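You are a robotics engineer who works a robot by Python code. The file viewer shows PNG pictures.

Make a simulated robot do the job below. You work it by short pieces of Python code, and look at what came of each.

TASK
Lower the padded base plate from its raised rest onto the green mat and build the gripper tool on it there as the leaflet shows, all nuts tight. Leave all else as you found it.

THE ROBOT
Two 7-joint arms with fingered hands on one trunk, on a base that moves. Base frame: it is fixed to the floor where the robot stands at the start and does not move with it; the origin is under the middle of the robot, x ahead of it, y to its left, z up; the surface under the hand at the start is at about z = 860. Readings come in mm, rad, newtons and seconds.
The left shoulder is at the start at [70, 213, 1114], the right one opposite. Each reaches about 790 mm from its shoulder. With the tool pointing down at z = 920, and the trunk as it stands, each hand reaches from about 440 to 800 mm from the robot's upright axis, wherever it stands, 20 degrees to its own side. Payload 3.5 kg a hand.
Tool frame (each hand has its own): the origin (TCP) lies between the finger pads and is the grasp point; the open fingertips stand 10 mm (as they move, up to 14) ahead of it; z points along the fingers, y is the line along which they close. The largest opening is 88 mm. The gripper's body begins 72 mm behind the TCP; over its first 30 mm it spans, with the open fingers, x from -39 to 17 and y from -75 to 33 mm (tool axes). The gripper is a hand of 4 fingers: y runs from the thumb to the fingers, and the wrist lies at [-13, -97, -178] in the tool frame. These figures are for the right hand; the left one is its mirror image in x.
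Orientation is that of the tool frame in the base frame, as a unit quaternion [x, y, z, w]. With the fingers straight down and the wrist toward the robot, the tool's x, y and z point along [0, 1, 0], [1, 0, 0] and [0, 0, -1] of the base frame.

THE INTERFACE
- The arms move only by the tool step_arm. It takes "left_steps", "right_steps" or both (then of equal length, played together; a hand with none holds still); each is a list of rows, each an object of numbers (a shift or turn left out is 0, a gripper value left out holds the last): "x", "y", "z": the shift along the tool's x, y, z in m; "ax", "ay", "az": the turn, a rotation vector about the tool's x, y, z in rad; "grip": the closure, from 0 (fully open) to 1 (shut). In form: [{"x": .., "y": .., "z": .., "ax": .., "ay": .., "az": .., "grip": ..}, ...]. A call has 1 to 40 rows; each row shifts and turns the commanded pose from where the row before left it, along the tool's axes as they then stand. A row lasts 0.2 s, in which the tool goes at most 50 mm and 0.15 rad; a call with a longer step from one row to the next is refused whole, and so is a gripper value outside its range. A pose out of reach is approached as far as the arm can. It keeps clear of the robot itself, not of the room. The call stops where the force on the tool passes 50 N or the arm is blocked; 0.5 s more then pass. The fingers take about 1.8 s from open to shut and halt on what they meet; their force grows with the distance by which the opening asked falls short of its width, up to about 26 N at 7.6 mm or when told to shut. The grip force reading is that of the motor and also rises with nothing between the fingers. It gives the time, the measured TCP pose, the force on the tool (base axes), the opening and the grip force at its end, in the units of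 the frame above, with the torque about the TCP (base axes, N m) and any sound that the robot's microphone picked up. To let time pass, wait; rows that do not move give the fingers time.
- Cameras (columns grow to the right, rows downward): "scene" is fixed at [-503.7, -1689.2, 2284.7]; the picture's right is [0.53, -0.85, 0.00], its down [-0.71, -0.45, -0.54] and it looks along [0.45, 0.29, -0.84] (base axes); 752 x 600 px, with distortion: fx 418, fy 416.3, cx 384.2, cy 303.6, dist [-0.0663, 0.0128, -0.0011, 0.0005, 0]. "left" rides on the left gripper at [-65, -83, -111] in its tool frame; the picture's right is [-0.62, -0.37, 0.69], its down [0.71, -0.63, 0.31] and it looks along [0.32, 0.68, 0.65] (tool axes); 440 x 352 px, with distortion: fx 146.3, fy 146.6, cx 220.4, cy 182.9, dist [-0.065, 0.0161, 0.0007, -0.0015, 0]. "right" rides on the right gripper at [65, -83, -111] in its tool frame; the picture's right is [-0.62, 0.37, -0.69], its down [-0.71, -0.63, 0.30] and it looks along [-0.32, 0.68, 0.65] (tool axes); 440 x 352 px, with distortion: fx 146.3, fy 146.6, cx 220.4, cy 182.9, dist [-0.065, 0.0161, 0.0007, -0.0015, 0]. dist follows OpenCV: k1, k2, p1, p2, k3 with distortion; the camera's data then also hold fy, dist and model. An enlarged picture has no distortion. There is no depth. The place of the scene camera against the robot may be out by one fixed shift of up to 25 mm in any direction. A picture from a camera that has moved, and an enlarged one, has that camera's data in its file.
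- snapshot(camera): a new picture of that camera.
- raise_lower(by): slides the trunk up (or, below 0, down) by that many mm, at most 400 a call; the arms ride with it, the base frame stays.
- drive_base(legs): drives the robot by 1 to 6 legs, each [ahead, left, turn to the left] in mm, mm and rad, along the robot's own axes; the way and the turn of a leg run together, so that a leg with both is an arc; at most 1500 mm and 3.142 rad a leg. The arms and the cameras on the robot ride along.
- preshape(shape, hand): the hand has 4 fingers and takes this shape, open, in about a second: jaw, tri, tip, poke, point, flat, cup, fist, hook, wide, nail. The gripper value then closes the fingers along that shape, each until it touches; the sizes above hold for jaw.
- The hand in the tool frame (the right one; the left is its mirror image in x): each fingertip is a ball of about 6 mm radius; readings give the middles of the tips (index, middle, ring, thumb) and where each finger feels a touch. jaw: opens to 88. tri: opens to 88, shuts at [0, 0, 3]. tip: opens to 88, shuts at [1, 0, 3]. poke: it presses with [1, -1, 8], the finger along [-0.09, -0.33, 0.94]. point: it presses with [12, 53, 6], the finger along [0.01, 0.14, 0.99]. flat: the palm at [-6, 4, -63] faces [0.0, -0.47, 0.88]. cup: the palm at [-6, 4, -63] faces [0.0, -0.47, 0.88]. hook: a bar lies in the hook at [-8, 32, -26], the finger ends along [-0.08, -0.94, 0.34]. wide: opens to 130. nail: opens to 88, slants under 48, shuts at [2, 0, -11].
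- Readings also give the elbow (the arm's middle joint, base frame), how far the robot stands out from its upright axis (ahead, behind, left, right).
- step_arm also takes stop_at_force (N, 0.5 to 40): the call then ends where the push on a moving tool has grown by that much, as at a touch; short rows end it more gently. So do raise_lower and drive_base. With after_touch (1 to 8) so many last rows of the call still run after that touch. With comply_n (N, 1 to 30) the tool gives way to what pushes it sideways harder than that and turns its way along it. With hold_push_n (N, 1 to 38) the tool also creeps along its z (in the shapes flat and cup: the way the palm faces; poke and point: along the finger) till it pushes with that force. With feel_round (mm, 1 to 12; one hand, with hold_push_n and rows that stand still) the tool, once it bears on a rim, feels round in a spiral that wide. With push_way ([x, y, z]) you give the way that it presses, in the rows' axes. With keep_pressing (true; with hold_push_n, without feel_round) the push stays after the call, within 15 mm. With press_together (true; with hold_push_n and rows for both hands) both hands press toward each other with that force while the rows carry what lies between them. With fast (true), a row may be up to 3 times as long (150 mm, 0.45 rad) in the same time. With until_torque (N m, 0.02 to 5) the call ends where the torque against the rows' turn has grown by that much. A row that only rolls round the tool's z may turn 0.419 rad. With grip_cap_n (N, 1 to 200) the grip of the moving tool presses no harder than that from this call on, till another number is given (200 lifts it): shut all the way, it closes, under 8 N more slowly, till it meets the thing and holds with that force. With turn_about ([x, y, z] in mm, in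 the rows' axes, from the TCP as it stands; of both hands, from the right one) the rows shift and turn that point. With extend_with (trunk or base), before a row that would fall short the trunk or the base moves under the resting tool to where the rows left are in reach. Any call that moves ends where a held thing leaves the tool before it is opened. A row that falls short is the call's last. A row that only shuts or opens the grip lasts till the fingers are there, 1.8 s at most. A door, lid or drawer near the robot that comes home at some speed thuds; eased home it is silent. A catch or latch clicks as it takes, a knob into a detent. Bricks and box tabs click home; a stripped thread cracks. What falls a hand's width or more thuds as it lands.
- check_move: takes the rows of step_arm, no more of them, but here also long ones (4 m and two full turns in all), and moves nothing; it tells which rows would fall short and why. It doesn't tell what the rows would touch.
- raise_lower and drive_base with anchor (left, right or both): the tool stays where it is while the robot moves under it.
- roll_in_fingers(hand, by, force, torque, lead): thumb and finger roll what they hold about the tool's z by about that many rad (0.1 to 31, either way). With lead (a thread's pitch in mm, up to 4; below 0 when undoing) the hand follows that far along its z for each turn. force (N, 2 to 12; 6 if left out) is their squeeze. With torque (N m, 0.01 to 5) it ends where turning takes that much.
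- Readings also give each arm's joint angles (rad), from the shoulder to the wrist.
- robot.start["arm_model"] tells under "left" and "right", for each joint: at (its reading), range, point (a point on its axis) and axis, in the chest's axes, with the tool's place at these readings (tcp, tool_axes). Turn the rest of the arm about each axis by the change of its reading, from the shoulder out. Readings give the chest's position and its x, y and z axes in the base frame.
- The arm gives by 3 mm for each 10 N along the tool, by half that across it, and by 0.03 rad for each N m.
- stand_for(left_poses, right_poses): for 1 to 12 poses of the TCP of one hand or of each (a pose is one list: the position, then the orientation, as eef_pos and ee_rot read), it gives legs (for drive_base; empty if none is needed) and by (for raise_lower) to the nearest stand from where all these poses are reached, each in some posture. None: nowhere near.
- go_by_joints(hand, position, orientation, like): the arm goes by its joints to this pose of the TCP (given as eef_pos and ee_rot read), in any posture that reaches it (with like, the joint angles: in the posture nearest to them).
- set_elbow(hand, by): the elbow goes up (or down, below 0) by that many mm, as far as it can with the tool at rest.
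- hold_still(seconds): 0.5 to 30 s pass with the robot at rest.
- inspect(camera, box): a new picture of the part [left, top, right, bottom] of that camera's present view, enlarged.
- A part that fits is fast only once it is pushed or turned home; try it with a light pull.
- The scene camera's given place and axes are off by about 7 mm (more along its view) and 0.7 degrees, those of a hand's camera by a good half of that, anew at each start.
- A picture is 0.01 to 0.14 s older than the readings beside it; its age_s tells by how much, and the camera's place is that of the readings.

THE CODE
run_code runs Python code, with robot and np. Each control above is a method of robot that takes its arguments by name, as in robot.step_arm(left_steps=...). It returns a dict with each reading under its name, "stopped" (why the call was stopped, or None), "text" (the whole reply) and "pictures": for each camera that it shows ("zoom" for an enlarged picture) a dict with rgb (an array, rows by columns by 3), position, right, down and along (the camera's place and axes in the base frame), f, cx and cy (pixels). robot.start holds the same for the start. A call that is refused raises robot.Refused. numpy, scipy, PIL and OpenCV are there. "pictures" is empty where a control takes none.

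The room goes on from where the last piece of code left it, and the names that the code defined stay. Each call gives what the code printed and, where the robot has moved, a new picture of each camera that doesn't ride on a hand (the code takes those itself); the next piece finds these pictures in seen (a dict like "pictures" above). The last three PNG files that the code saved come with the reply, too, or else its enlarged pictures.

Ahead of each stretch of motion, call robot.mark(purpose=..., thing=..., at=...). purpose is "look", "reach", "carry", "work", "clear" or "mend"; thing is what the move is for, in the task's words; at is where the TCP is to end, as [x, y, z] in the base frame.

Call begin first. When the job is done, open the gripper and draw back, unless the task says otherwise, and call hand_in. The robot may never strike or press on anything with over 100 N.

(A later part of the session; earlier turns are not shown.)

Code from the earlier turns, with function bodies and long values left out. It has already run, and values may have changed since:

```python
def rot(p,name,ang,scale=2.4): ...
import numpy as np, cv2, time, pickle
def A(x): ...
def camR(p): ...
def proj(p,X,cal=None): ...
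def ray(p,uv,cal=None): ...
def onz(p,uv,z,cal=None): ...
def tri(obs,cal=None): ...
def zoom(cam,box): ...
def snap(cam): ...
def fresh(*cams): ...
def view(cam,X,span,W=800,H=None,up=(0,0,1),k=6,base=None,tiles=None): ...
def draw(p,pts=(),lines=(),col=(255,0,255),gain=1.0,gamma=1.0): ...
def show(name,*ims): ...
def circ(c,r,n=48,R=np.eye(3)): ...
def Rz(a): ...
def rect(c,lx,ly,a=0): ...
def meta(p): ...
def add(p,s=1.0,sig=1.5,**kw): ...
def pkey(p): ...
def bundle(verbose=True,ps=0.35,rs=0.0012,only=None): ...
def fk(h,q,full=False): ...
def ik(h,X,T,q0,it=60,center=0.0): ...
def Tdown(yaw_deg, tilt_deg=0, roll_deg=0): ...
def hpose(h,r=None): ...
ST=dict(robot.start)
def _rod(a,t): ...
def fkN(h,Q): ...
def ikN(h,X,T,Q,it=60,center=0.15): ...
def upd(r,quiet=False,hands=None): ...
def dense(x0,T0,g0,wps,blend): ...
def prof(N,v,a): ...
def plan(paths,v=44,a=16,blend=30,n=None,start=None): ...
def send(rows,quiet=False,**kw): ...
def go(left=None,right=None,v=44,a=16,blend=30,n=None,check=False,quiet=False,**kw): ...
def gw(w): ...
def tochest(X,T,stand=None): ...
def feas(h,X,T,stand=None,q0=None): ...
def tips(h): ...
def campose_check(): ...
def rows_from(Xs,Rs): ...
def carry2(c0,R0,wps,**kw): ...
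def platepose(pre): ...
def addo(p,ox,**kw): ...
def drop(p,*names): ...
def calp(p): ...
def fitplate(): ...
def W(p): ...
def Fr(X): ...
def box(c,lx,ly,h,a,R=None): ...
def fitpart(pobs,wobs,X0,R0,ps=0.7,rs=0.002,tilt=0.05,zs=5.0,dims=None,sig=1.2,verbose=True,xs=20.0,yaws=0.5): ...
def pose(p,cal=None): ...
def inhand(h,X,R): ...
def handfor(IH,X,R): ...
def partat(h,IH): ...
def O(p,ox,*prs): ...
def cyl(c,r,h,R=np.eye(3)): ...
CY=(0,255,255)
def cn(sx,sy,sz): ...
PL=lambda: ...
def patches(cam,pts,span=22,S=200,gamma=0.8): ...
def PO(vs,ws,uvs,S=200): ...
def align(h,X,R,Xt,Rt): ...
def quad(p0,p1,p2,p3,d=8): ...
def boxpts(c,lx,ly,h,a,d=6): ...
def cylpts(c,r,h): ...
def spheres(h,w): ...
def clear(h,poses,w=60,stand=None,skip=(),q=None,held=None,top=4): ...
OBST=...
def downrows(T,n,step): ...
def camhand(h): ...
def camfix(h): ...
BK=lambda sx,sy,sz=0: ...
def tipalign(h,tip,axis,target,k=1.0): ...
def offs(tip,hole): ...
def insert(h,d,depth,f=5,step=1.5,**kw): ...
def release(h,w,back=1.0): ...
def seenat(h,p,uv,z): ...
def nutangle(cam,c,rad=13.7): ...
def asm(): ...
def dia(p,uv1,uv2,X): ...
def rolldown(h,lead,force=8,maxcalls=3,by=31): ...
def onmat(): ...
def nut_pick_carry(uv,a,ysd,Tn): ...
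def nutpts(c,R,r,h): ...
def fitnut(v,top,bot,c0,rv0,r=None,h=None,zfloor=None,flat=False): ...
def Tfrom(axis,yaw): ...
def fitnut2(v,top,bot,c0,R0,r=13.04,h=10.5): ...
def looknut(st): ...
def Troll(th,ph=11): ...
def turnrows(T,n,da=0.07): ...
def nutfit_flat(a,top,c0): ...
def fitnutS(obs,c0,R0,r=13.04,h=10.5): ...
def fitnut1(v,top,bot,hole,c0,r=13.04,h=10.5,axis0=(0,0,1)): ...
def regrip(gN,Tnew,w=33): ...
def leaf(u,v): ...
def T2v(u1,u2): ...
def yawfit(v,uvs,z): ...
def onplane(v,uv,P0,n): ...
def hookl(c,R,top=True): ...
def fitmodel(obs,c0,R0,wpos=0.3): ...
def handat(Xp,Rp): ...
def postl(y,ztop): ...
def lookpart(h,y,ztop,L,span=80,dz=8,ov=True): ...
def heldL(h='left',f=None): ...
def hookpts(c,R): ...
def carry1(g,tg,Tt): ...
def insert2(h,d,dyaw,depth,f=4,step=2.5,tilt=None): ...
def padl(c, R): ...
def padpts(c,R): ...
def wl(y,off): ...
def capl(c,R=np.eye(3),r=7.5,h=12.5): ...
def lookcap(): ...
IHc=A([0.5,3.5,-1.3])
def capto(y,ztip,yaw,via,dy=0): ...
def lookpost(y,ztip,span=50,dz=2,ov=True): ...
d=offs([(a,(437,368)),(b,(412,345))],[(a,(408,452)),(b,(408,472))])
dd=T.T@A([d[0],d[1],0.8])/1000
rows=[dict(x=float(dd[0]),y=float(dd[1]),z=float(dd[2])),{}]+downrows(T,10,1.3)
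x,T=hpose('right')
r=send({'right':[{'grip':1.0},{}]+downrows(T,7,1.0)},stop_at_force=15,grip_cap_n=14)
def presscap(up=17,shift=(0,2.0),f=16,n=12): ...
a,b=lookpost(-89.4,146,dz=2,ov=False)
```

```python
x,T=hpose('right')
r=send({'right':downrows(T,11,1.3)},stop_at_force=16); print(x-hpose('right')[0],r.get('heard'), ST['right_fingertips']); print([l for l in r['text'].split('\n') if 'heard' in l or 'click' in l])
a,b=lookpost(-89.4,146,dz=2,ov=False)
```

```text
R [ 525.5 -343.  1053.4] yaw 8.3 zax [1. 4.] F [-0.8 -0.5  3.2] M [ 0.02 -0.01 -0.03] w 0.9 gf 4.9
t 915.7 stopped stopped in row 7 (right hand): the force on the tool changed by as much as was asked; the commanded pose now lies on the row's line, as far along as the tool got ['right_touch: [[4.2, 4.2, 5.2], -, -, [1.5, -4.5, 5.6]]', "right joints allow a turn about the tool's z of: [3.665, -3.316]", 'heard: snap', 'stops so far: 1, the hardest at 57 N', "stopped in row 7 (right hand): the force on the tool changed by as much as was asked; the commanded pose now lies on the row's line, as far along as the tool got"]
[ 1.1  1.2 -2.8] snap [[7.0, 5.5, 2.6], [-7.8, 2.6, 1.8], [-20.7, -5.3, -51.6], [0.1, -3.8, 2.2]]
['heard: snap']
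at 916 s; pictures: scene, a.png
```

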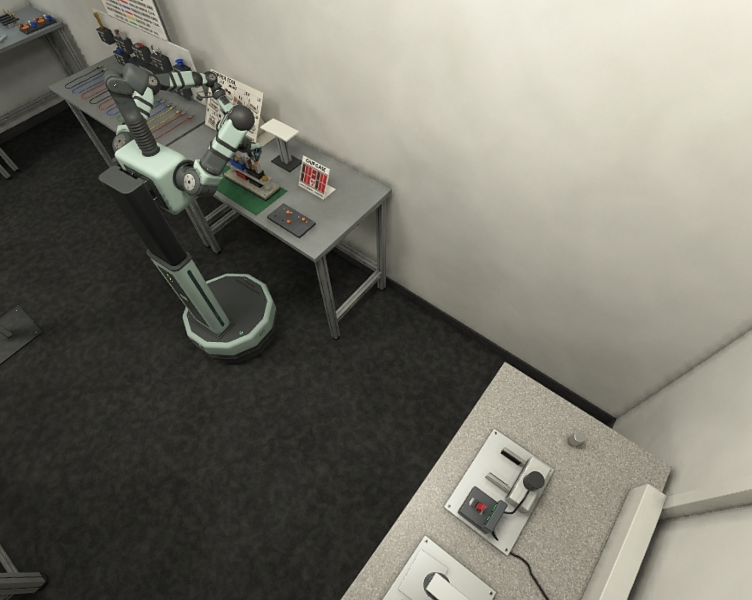

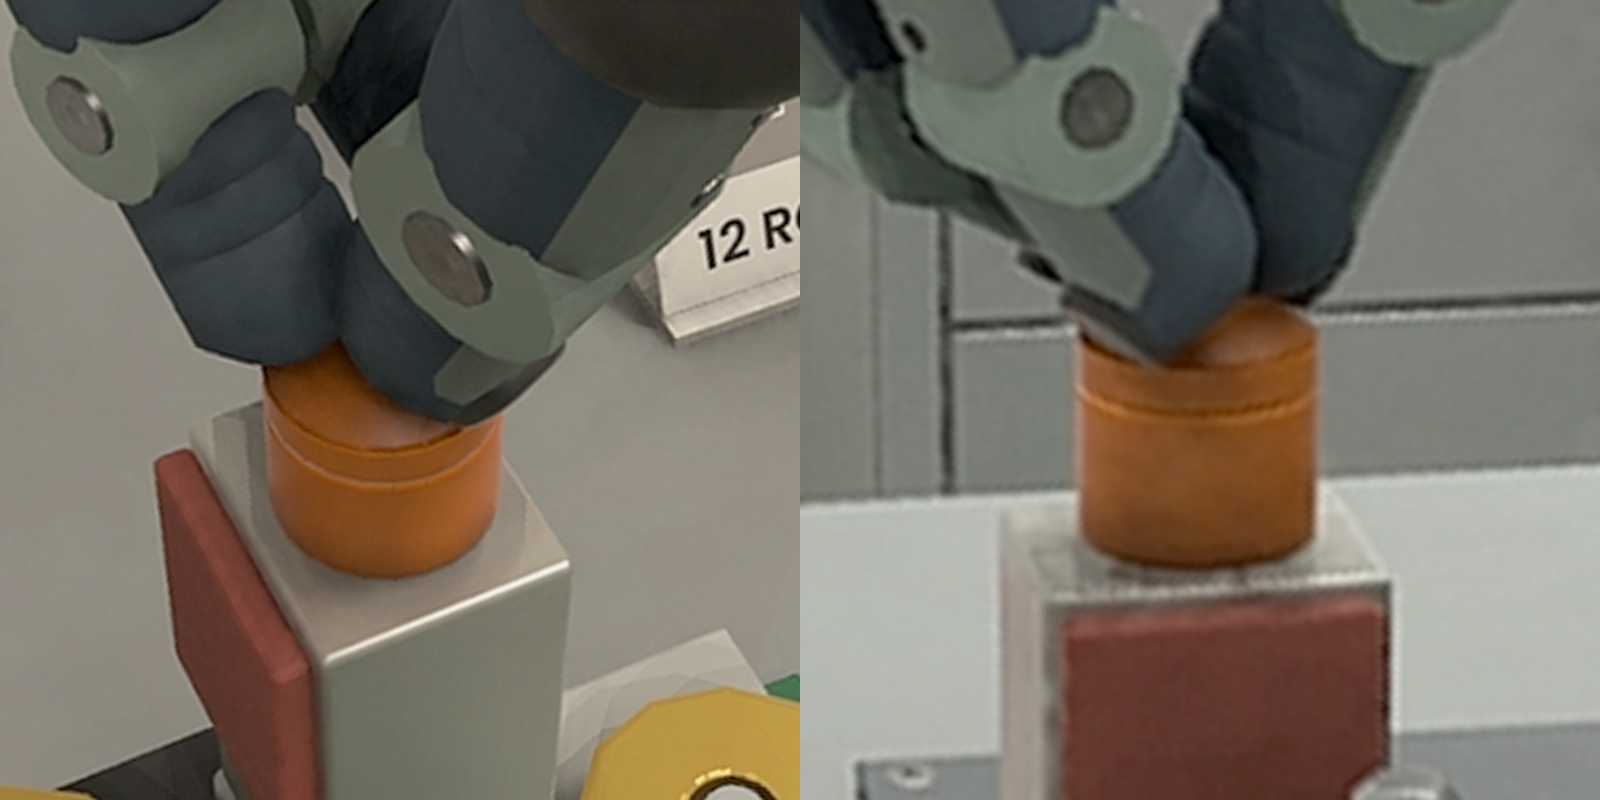

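```python
OBST['capPO']=cylpts(W([-0.3,-89.4,139]),7.5,1) if False else A([W([dx-0.3,-89.4+dy,z_]) for dx in(-7,0,7) for dy in(-7,0,7) for z_ in(140,153)])
def tocap(C,yaw,via):
    x,T=hpose('right'); Tc=Tdown(yaw)
    robot.mark(purpose='reach',thing='cap',at=[float(v) for v in C])
    g=C-Tc@A([0,2.0,0])
    RP=[(x+[0,0,14],T,gw(10))]+via+[(g+[2,3,55],Tc,gw(28)),(g+[0,0,22],Tc,gw(28))]
    rows,P=plan({'right':RP},v=38,a=9,blend=14); clear('right',P['right'],28); print(robot.check_move(right_steps=rows['right']+[{'z':0.025}])['text'][:100])
    send(rows); print(ST['right_fingertips'])
    fresh('right'); a=view('right',C+[0,0,-4],60,800,800)
    show('a.png',draw(a,[C],capl(C),col=CY,gamma=0.8)); return a,Tc
C2=A([458.2,-555,887.5])
a,Tc=tocap(C2,30,[([535,-400,1066],Tdown(12),gw(26)),([505,-500,990],Tdown(24),gw(28))])
```

```text
right rows 13 joint margin 0.12 [('capPO', (7, 'thumb', 0)), ('blackb', (14, 'thumb', 0)), ('padO', (17, 'thumb', 0)), ('padI', (42, 'finger', 0))]
every row is in reach
right fingertips at the last pose, as now bent (base frame): [[456.0, -546.0, 
R [ 453.  -555.2  907. ] yaw 29.7 zax [ 1. -3.] F [-0.6 -0.3  1.2] M [ 0.02 -0.01 -0.02] w 28.5 gf 0.1
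t 919.1 stopped None ["right joints allow a turn about the tool's z of: [0.698, -2.793]", 'stops so far: 1, the hardest at 57 N']
[[7.1, 19.4, 3.3], [-8.2, 18.3, 3.1], [-21.6, -5.5, -46.9], [-0.7, -20.4, 2.2]]
at 919 s; pictures: scene, a.png
```

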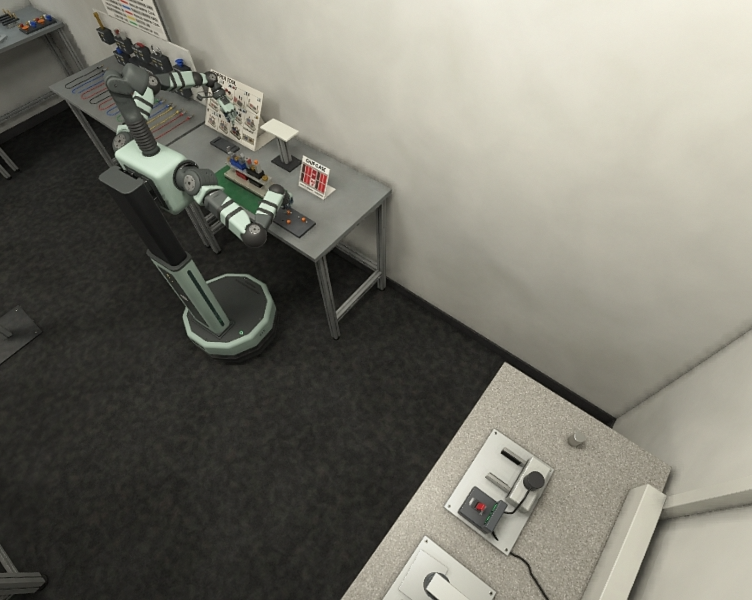

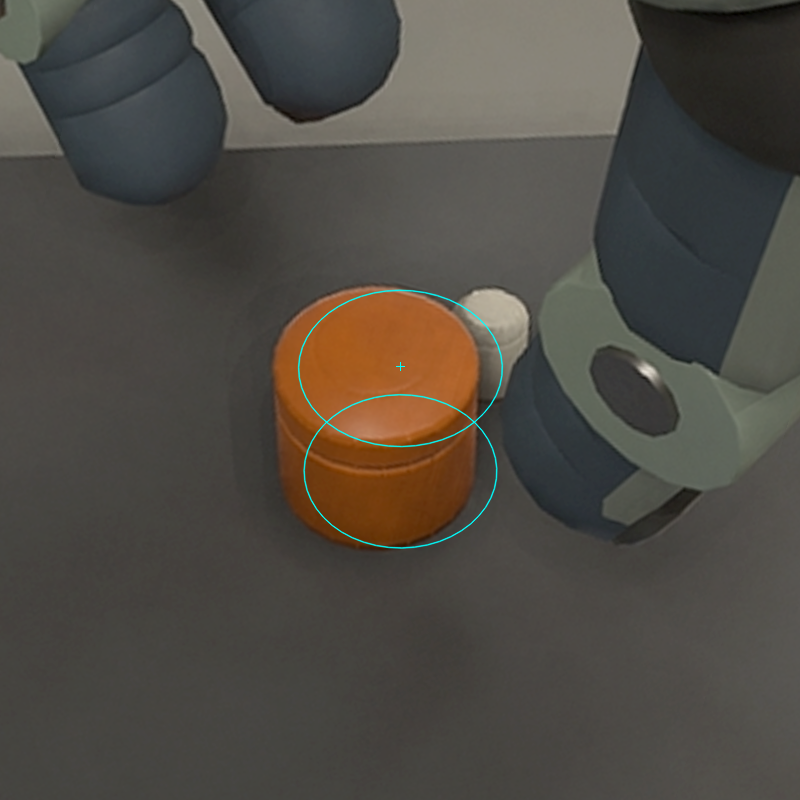

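```python
def downtocap(a,uv,Tc):
    global IHc
    cC=seenat('right',a,uv,887.5); IHc=A([0,2.0,-0.3]); g=cC-Tc@IHc
    rows,_=plan({'right':[(g+[0,0,8],Tc,gw(27)),(g,Tc,gw(26))]},v=8,a=4,blend=3); send(rows,stop_at_force=4); print(ST['right_fingertips'])
    fresh('right','left'); x,T=hpose('right'); ch=camhand('right'); a=view('right',ch+T@A([0,0,3]),50,800,800); b=view('left',cC,60,700,700)
    show('a.png',draw(a,[ch+T@IHc],capl(ch+T@IHc),col=CY,gamma=0.7),draw(b,[],[],gamma=0.8)); print('camhand',ch); return a,b
a,b=downtocap(a,(376,366),Tc)
```

```text
seen [ 456.66 -554.41  887.24] camfix [-1.56 -1.19 -0.52]
R [ 456.9 -553.9  888.1] yaw 29.6 zax [ 1. -3.] F [ 0.   0.9 -0.8] M [-0.01  0.07  0.01] w 27.7 gf 0.1
t 920.7 stopped None ["right joints allow a turn about the tool's z of: [0.698, -0.524]", 'stops so far: 1, the hardest at 57 N']
[[7.3, 19.8, 3.1], [-8.2, 18.3, 3.1], [-21.6, -5.5, -46.9], [-0.7, -20.4, 2.2]]
camhand [ 457.12 -553.9   887.32]
at 921 s; pictures: scene, a.png
```

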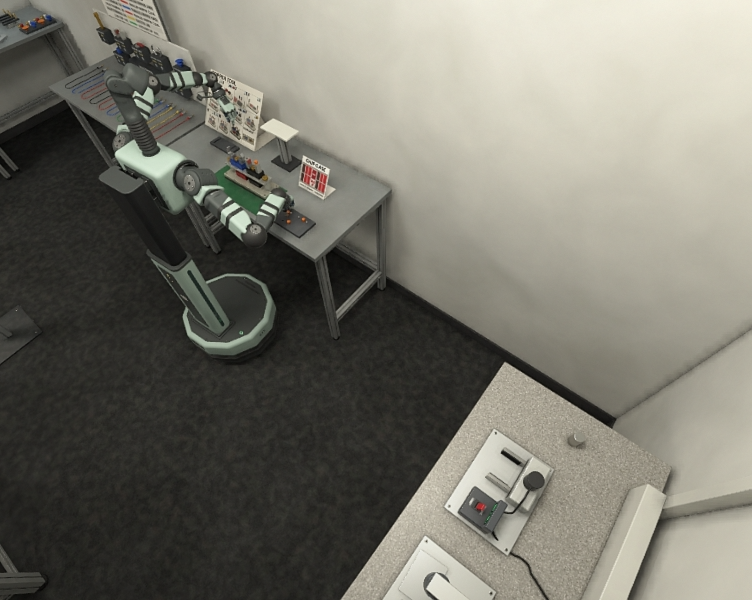

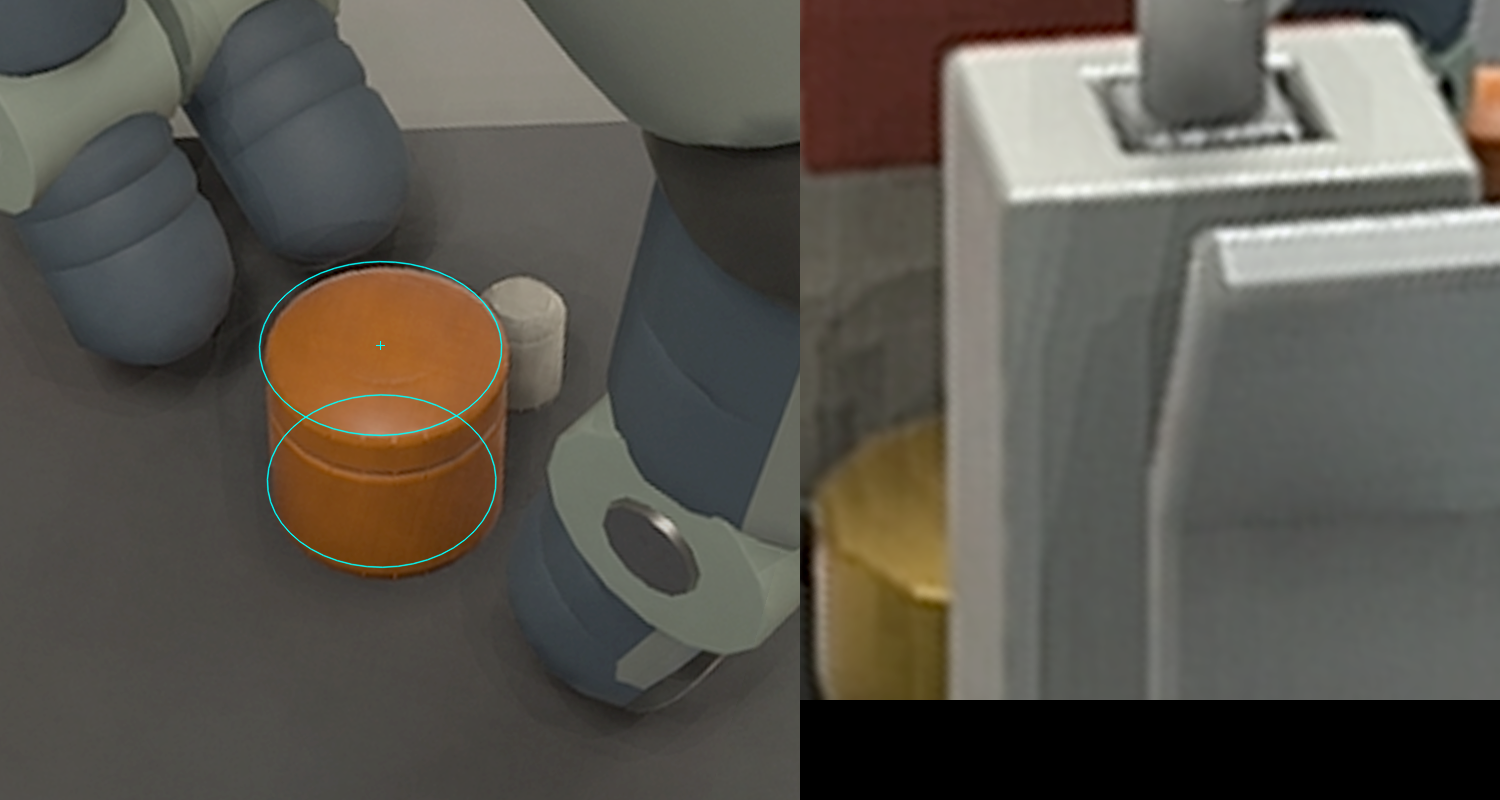

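```python
def gripcap(dx,dy,dz,at):
    send({'right':[{'x':dx/1000,'y':dy/1000,'z':dz/1000,'grip':gw(21)},{'grip':1.0},{}]},grip_cap_n=7); print(ST['right_fingertips'])
    assert ST['stopped'] is None and 4<ST['right_grip_width']<20
    x,T=hpose('right'); robot.mark(purpose='carry',thing='cap',at=[float(v) for v in at])
    rows,_=plan({'right':[(x+[0,1,28],T)]},v=14,a=6,blend=3); send(rows); print(ST['right_fingertips'])
    return lookcap()
IHc=A([0.3,2.8,-0.7])
a=gripcap(-0.2,-0.4,0.6,W([0,-26.7,151]))
```

```text
R [ 456.  -555.8  887.1] yaw 29.7 zax [ 1. -3.] F [-0.1  0.8  0.5] M [ 0.02 -0.04 -0.02] w 10.1 gf 4.7
t 922.6 stopped None ['left_mean force: [-0.45, -0.09, 0.02]', 'right_mean force: [0.63, 0.58, 0.47]', 'right_touch: [[4.7, 7.6, 2.4], [-6.3, 7.2, 3.3], -, [1.2, -6.2, 1.7]]', "right joints allow a turn about the tool's z of: [0.698, -0.524]", 'stops so far: 1, the hardest at 57 N']
[[6.9, 11.4, 3.5], [-6.4, 10.0, 3.2], [-21.3, -5.9, -49.2], [-0.2, -9.3, 1.6]]
R [ 455.4 -554.6  915.4] yaw 29.6 zax [-5.  7.] F [0.3 0.4 0. ] M [ 0.03  0.05 -0.01] w 8.4 gf 4.5
t 923.9 stopped None ['right_touch: [[4.9, 6.5, 2.8], [-4.5, 6.1, 3.3], -, [0.5, -6.3, 2.2]]', "right joints allow a turn about the tool's z of: [0.698, -2.793]", 'stops so far: 1, the hardest at 57 N']
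[[7.3, 9.7, 3.7], [-7.1, 9.0, 3.4], [-21.0, -4.0, -54.4], [-0.5, -10.9, 1.4]]
at 924 s; pictures: scene, a.png
```

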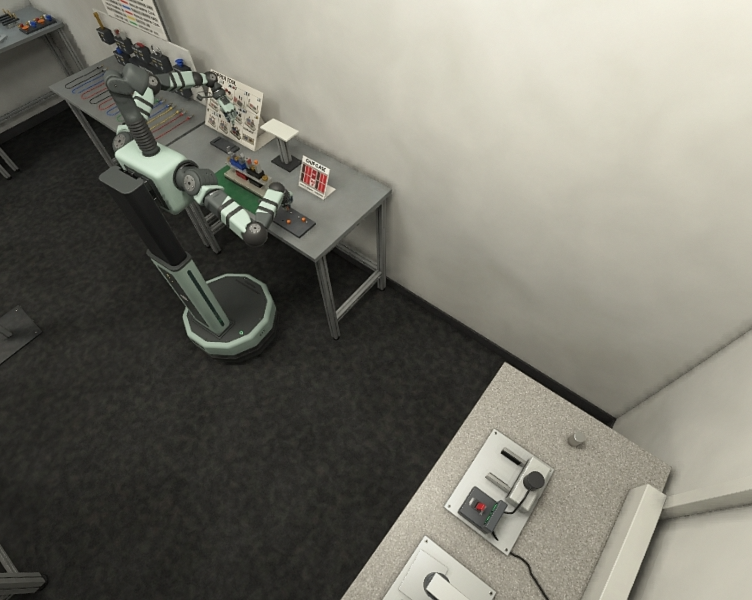

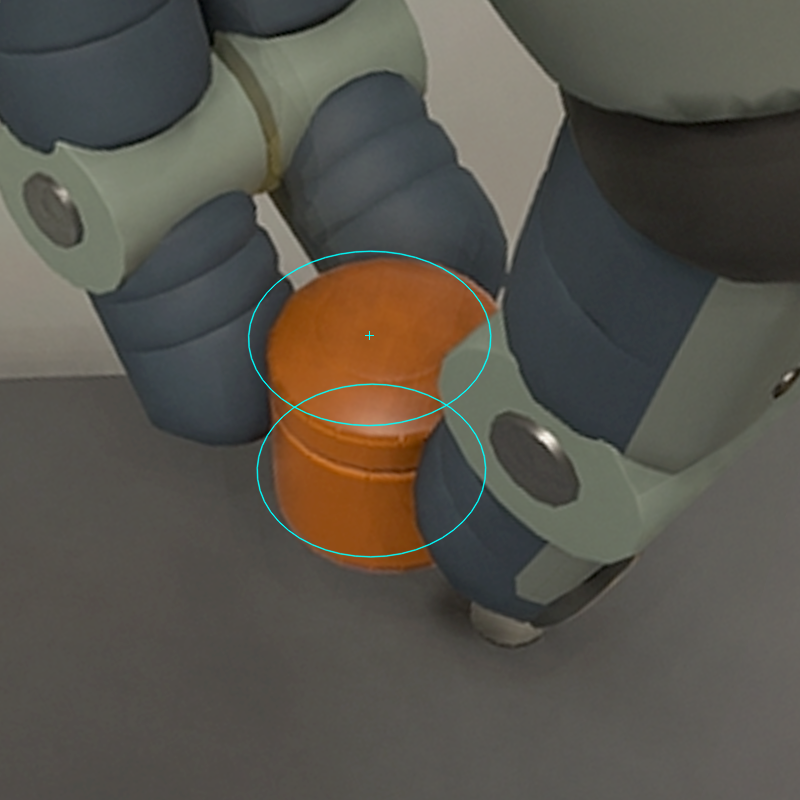

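```python
IHc=A([-0.1,1.4,-0.7])
rows=capto(-26.7,146.5,14,[([515,-490,990],Tdown(24)),([552,-390,1076],Tdown(18)),([545,-320,1080],Tdown(14))])
send(rows); print(ST['right_fingertips'])
a,b=lookpost(-26.7,146)
```

```text
right rows 16 joint margin 0.17 [('blackb', (4, 'held', 16)), ('padI', (12, 'held', 16)), ('hookI', (24, 'finger', 16)), ('capPO', (25, 'held', 11))]
R [ 528.7 -276.8 1049.3] yaw 14.4 zax [ 1. -8.] F [-0.6 -0.4  0.2] M [0.   0.04 0.03] w 7.7 gf 4.8
t 928.0 stopped None ['right_touch: [[5.1, 7.4, 3.1], [-5.0, 7.1, 2.8], -, [0.8, -5.8, 1.5]]', "right joints allow a turn about the tool's z of: [1.222, -3.142]", 'stops so far: 1, the hardest at 57 N']
[[7.3, 9.7, 3.7], [-7.3, 10.2, 3.8], [-21.0, -4.0, -54.4], [-0.5, -10.9, 1.4]]
at 928 s; pictures: scene, a.png
```

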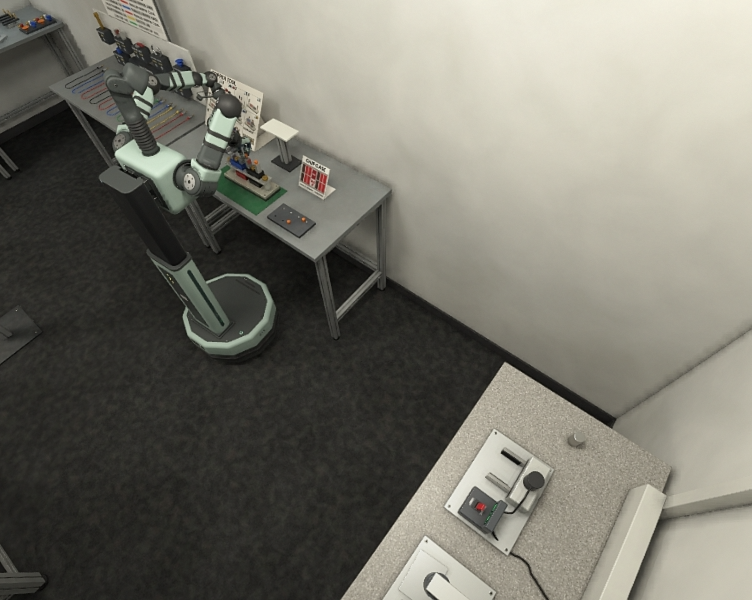

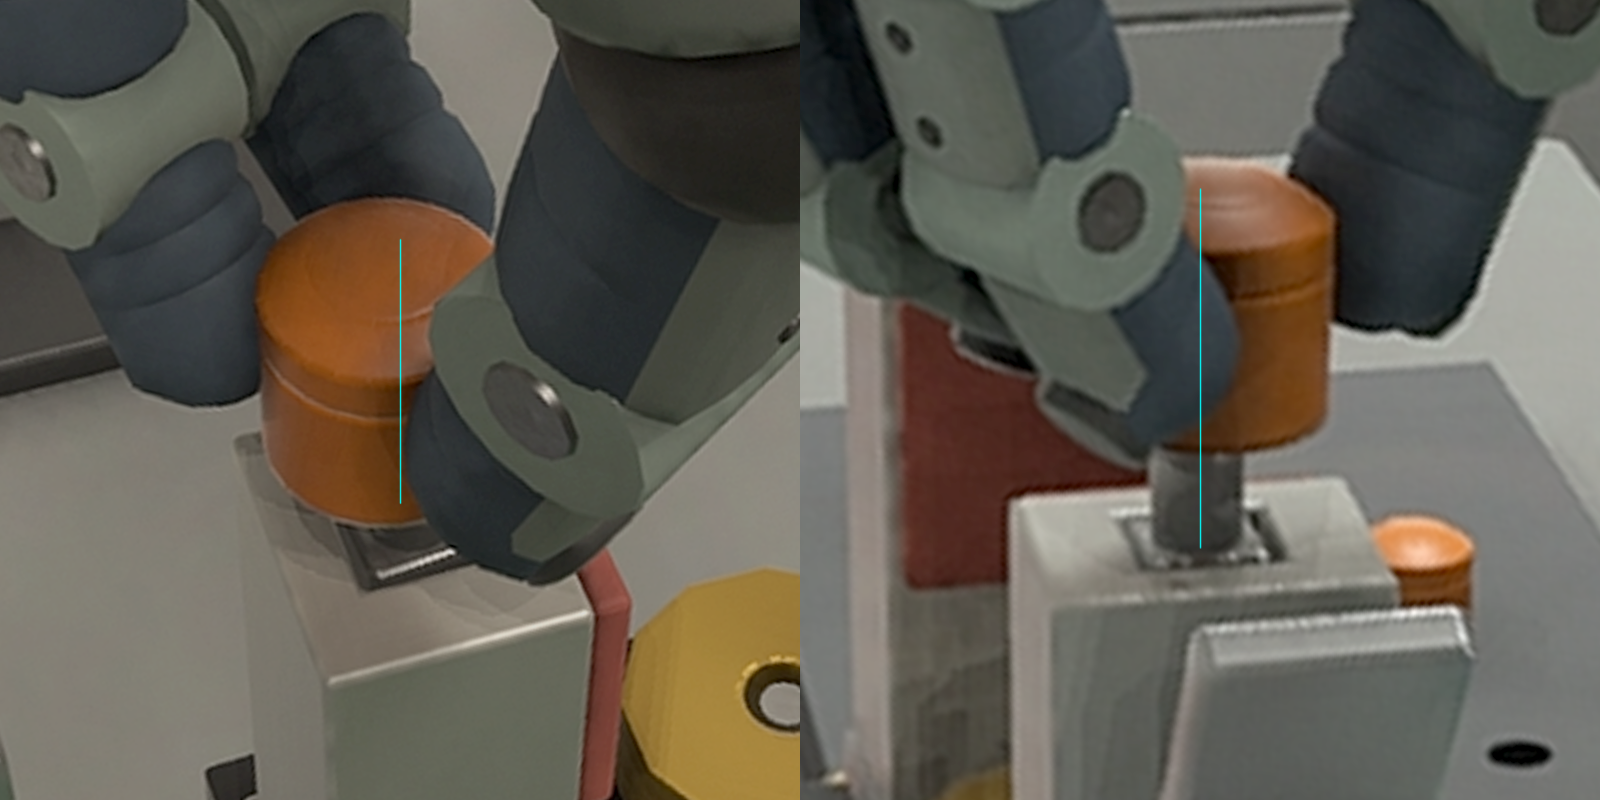

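```python
def capdown(d,depth=13,lift=0.8):
    x,T=hpose('right'); dd=T.T@A([d[0],d[1],lift])/1000
    rows=[dict(x=float(dd[0]),y=float(dd[1]),z=float(dd[2])),{}]+downrows(T,int(np.ceil(depth/1.3)),1.3)
    r=send({'right':rows},stop_at_force=4); print(x-hpose('right')[0],r.get('heard'), ST['right_fingertips'])
d=offs([(a,(385,440)),(b,(409,409))],[(a,(421,513)),(b,(397,532))])
capdown(d)
a,b=lookpost(-26.7,146,dz=-2,ov=False)
```

```text
tip [ -1.28 -25.49 147.09] hole [ -0.85 -28.06 138.  ] miss [0.91 0.91] [0.62 0.62] offset [ 0.26 -2.59 -9.09]
R [ 526.9 -280.9 1039.1] yaw 14.4 zax [ 4. -8.] F [1.4 0.6 2.5] M [ 0.01 -0.03 -0.01] w 7.4 gf 5.6
t 930.9 stopped None ['right_touch: [[6.0, 6.7, 3.3], [-4.1, 6.0, 7.3], -, [1.6, -4.9, 1.6]]', "right joints allow a turn about the tool's z of: [1.222, -3.142]", 'stops so far: 1, the hardest at 57 N']
[ 1.8  4.1 10.2] None [[6.2, 8.2, 3.2], [-7.5, 8.3, 3.1], [-21.0, -4.0, -54.4], [0.6, -7.2, 1.4]]
at 931 s; pictures: scene, a.png
```

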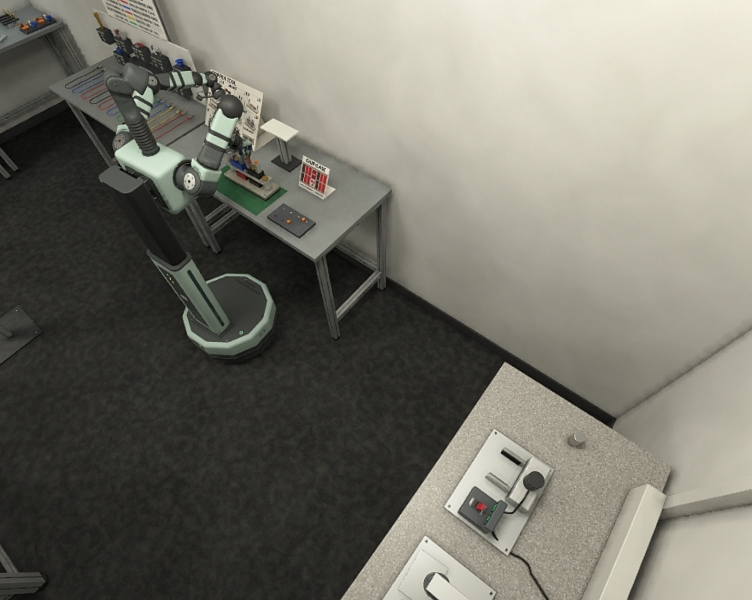

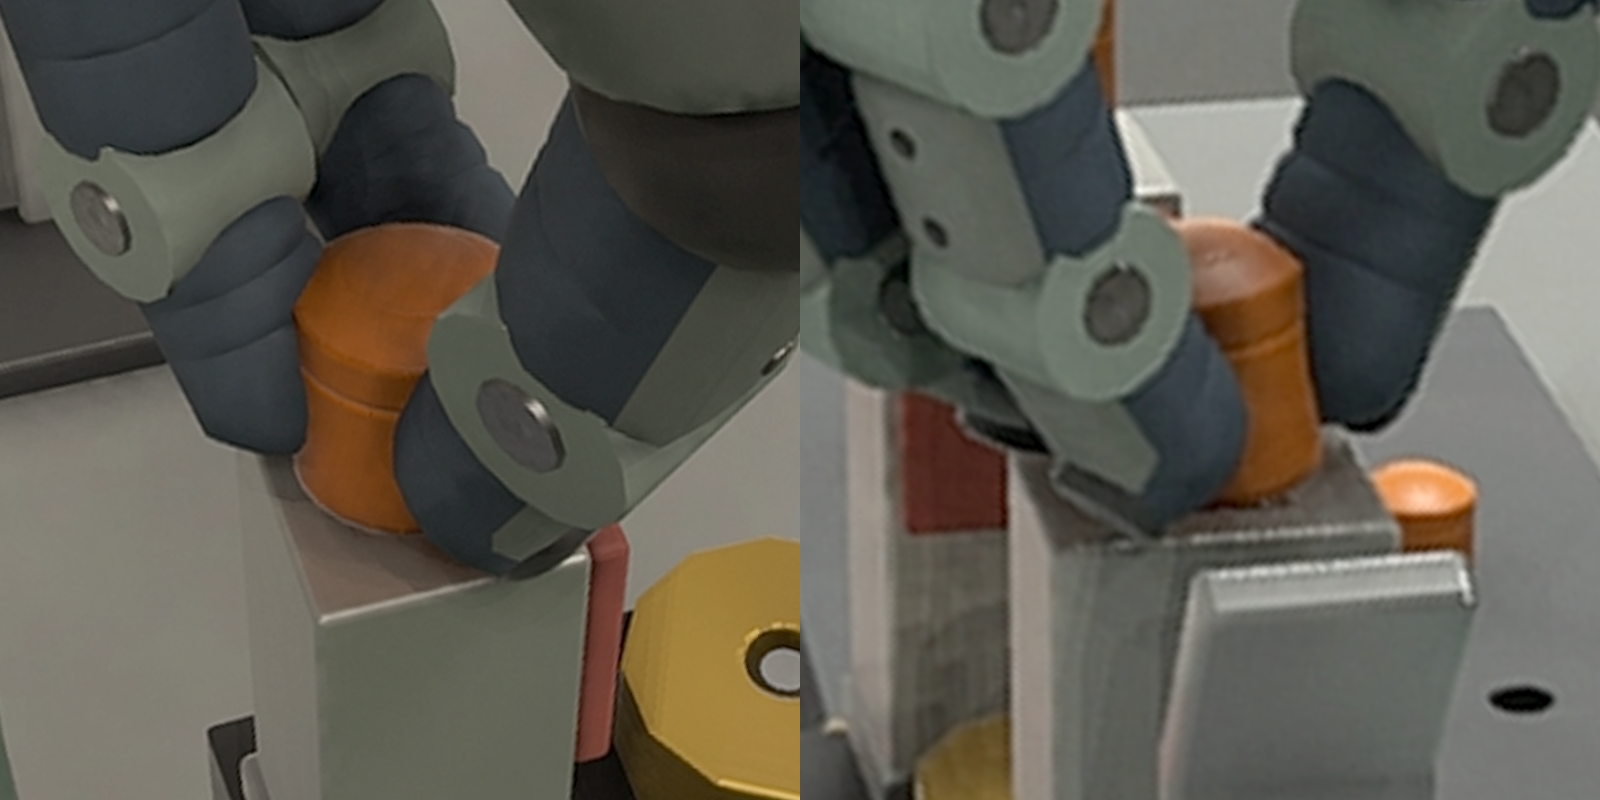

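```python
def press(up,shift,f=16,n=11):
    x,T=hpose('right'); robot.mark(purpose='work',thing='cap',at=[float(v) for v in x+[0,0,13]])
    r1=downrows(T,1,-1.5); r1[0]['grip']=gw(20)
    r2=downrows(T,2,-(up-1.5)/2); r2[1]['y']+=shift[1]/1000; r2[1]['x']+=shift[0]/1000
    r=send({'right':r1+[{}]+r2+[{'grip':1.0}]},grip_cap_n=8,quiet=True); print(ST['right_fingertips'],hpose('right')[0]-x,r.get('heard'))
    x,T=hpose('right')
    r=send({'right':downrows(T,n,1.5)},stop_at_force=f); print(x-hpose('right')[0],'HEARD',r.get('heard'))
press(19,(0.3,-0.5))
a,b=lookpost(-26.7,146,dz=2,ov=False)
```

```text
[[6.9, 1.9, 3.4], [-6.7, 1.4, 2.8], [-20.4, -5.5, -47.2], [0.1, -5.6, 1.9]] [ 0.1  0.7 19.8] None
R [ 529.5 -279.8 1052.2] yaw 14.5 zax [12. -7.] F [1.  0.2 3.4] M [-0.03 -0.06  0.05] w 0.0 gf 8.0
t 936.2 stopped stopped in row 11 (right hand): the force on the tool changed by as much as was asked; the commanded pose now lies on the row's line, as far along as the tool got ["right joints allow a turn about the tool's z of: [1.222, -3.142]", 'heard: snap', 'stops so far: 1, the hardest at 57 N', "stopped in row 11 (right hand): the force on the tool changed by as much as was asked; the commanded pose now lies on the row's line, as far along as the tool got"]
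[-2.5 -0.4  6.7] HEARD snap
at 936 s; pictures: scene, a.png
```

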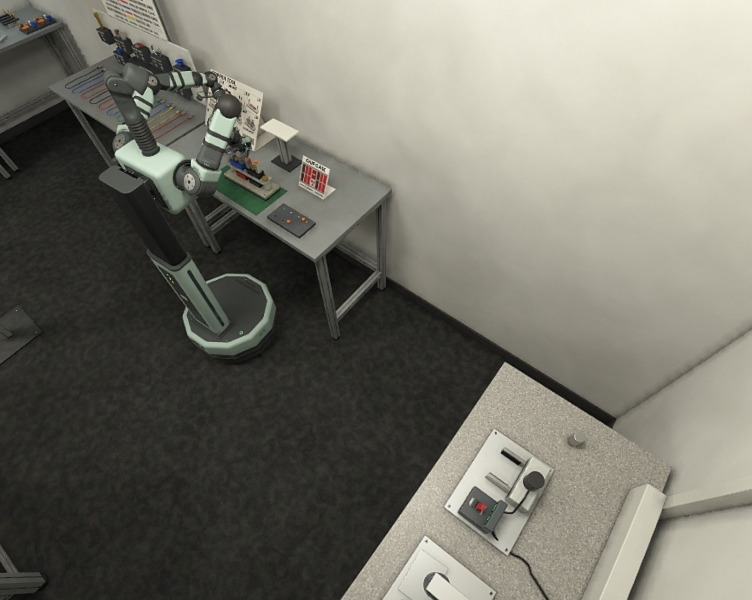

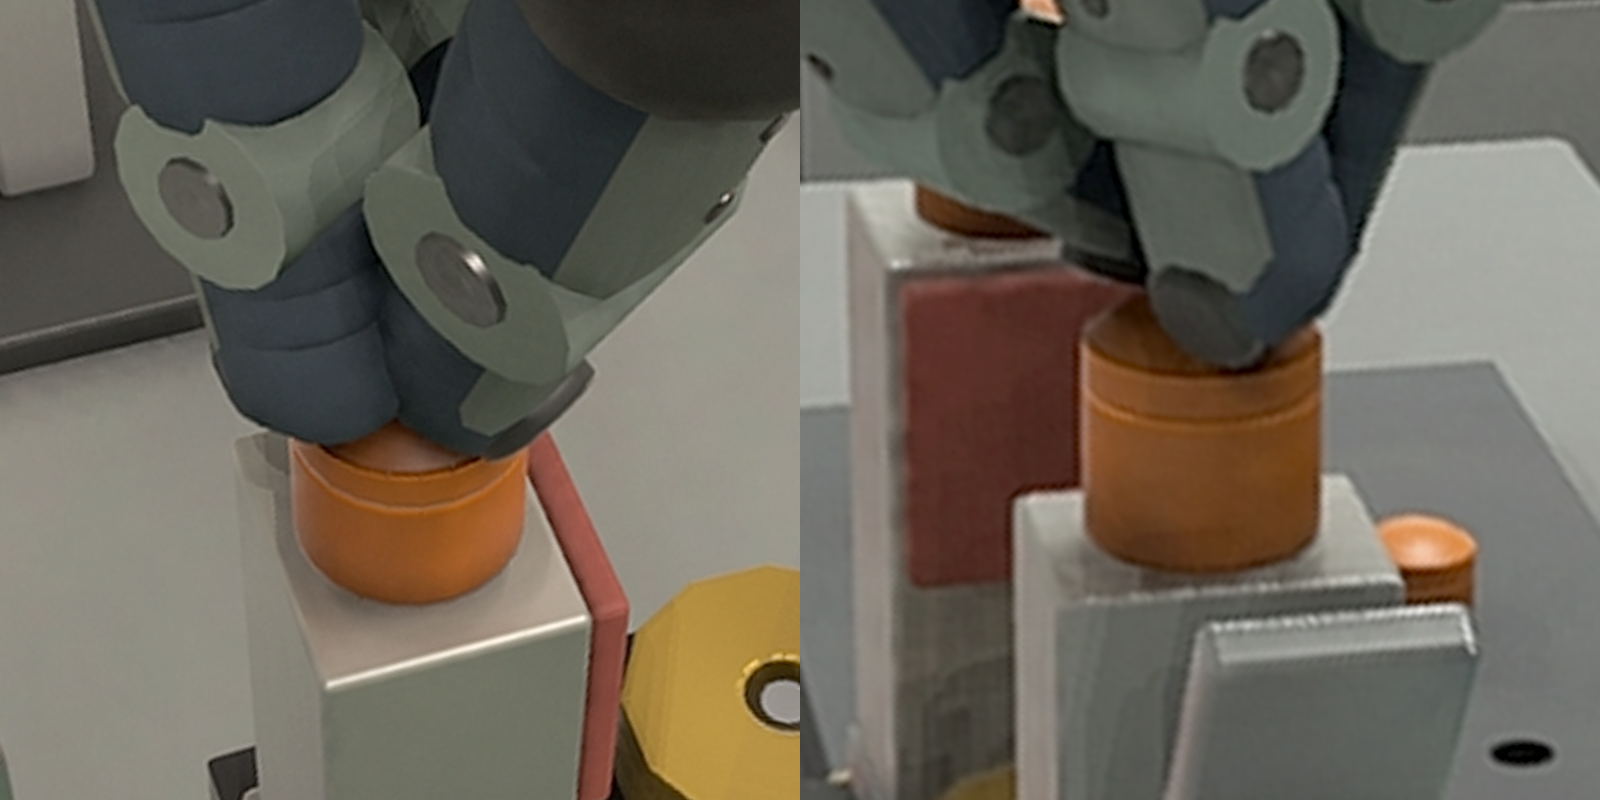

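```python
OBST['capPI']=A([W([dx-0.3,-27+dy,z_]) for dx in(-7,0,7) for dy in(-7,0,7) for z_ in(140,153.5)])
C3=A([413,-595,887.5]); x,T=hpose('right')
via3=[([545,-340,1082],Tdown(22),gw(26)),([530,-440,1050],Tdown(38),gw(28)),([470,-545,975],Tdown(52),gw(28))]
tgI=W([0,26.7,122+3+12]); 
back=[([500,-520,985],Tdown(85)),([560,-400,1075],Tdown(130)),([560,-290,1085],Tdown(168)),(tgI+[4,2,45],Tdown(176.3)),(tgI+[0,0,-12],Tdown(176.3))]
r1,P1_=plan({'right':[(x+[0,0,14],T)]+via3+[(C3+[0,0,40],Tdown(55)),(C3,Tdown(55))]},v=48,a=30,blend=14)
r2,P2_=plan({'right':[(C3+[0,0,30],Tdown(55))]+back},v=48,a=30,blend=14,start={'right':(C3,Tdown(55))})
print(len(r1['right']),len(r2['right']))
print(robot.check_move(right_steps=r1['right']+r2['right'])['text'][:900])
print(feas('right',tgI,Tdown(176.3)),feas('right',C3,Tdown(55)))
```

```text
11 19
every row is in reach
right fingertips at the last pose, as now bent (base frame): [[529.0, -234.0, 1013.0], [530.0, -219.0, 1013.0], [535.0, -206.0, 1071.0], [534.0, -227.0, 1014.0]]
err 0 margin 0.09 q [ 2.02 -0.32  0.66  1.    1.19 -1.53  2.72] elbow [ 428. -331. 1324.] err 0 margin 0.48 q [ 2.2   0.68 -0.73  2.03 -0.89 -0.22 -1.8 ] elbow [ 357. -641. 1336.]
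at 936 s; pictures: scene
```

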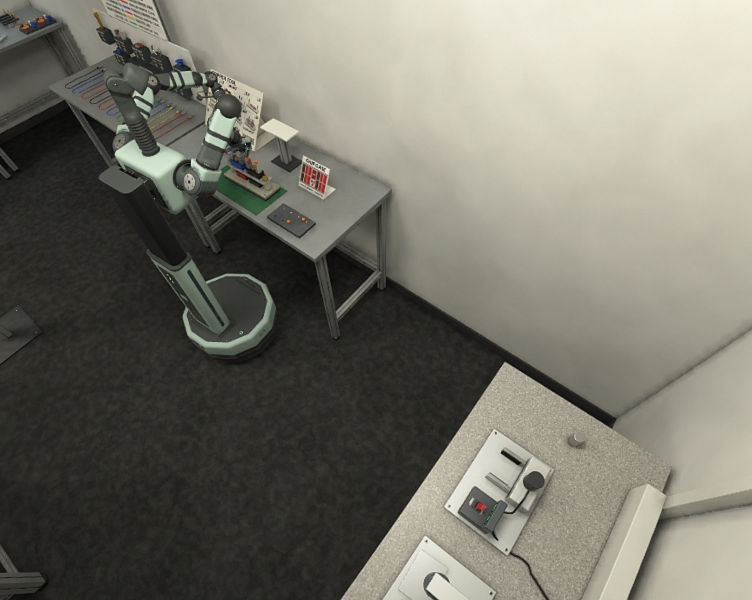

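```python
a,Tc=tocap(C3,55,via3)
```

```text
right rows 16 joint margin 0.16 [('capPI', (5, 'thumb', 0)), ('blackb', (13, 'thumb', 0)), ('padI', (15, 'finger', 0)), ('hookI', (24, 'finger', 0))]
every row is in reach
right fingertips at the last pose, as now bent (base frame): [[401.0, -593.0, 
R [ 408.2 -597.2  909.6] yaw 54.6 zax [-8.  1.] F [-0.2  0.1  0.3] M [ 0.01  0.01 -0.02] w 27.4 gf 0.1
t 940.5 stopped None ["right joints allow a turn about the tool's z of: [1.222, -0.873]", 'stops so far: 1, the hardest at 57 N']
[[7.4, 20.1, 3.2], [-7.8, 20.3, 3.2], [-21.4, -6.1, -47.4], [-0.3, -19.9, 1.9]]
at 941 s; pictures: scene, a.png
```

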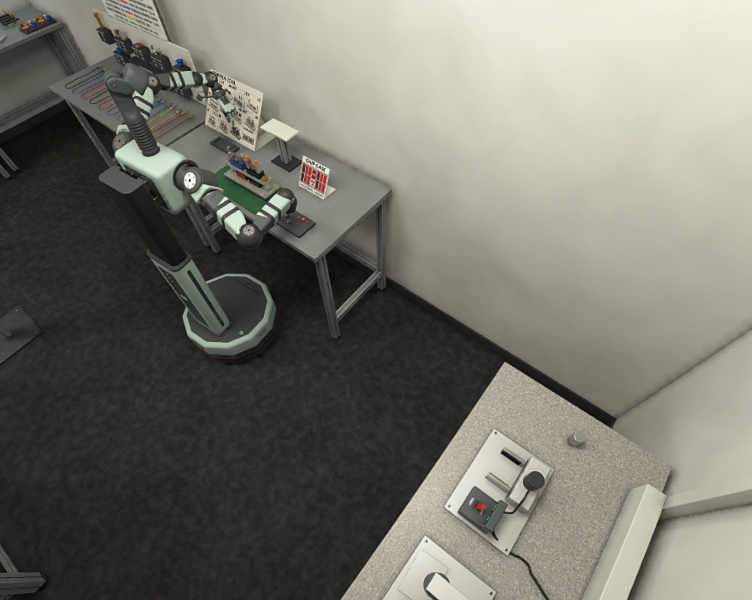

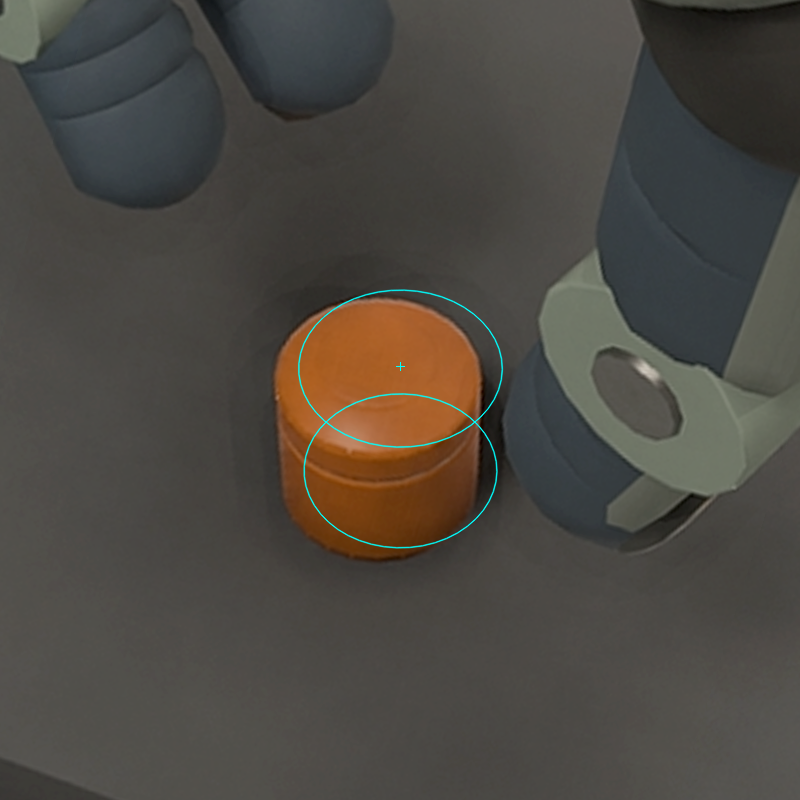

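```python
a,b=downtocap(a,(379,378),Tc)
```

```text
seen [ 412.59 -594.35  887.16] camfix [ 1.4  -0.4  -0.68]
R [ 409.4 -596.1  887.9] yaw 55.1 zax [1. 2.] F [ 0.2 -0.1 -0.7] M [ 0.02 -0.01 -0.02] w 26.9 gf 0.0
t 942.1 stopped None ["right joints allow a turn about the tool's z of: [1.396, -2.094]", 'stops so far: 1, the hardest at 57 N']
[[7.7, 19.0, 2.3], [-7.3, 19.2, 2.9], [-21.4, -6.1, -47.4], [-0.3, -19.9, 1.9]]
camhand [ 409.13 -593.71  886.62]
at 942 s; pictures: scene, a.png
```

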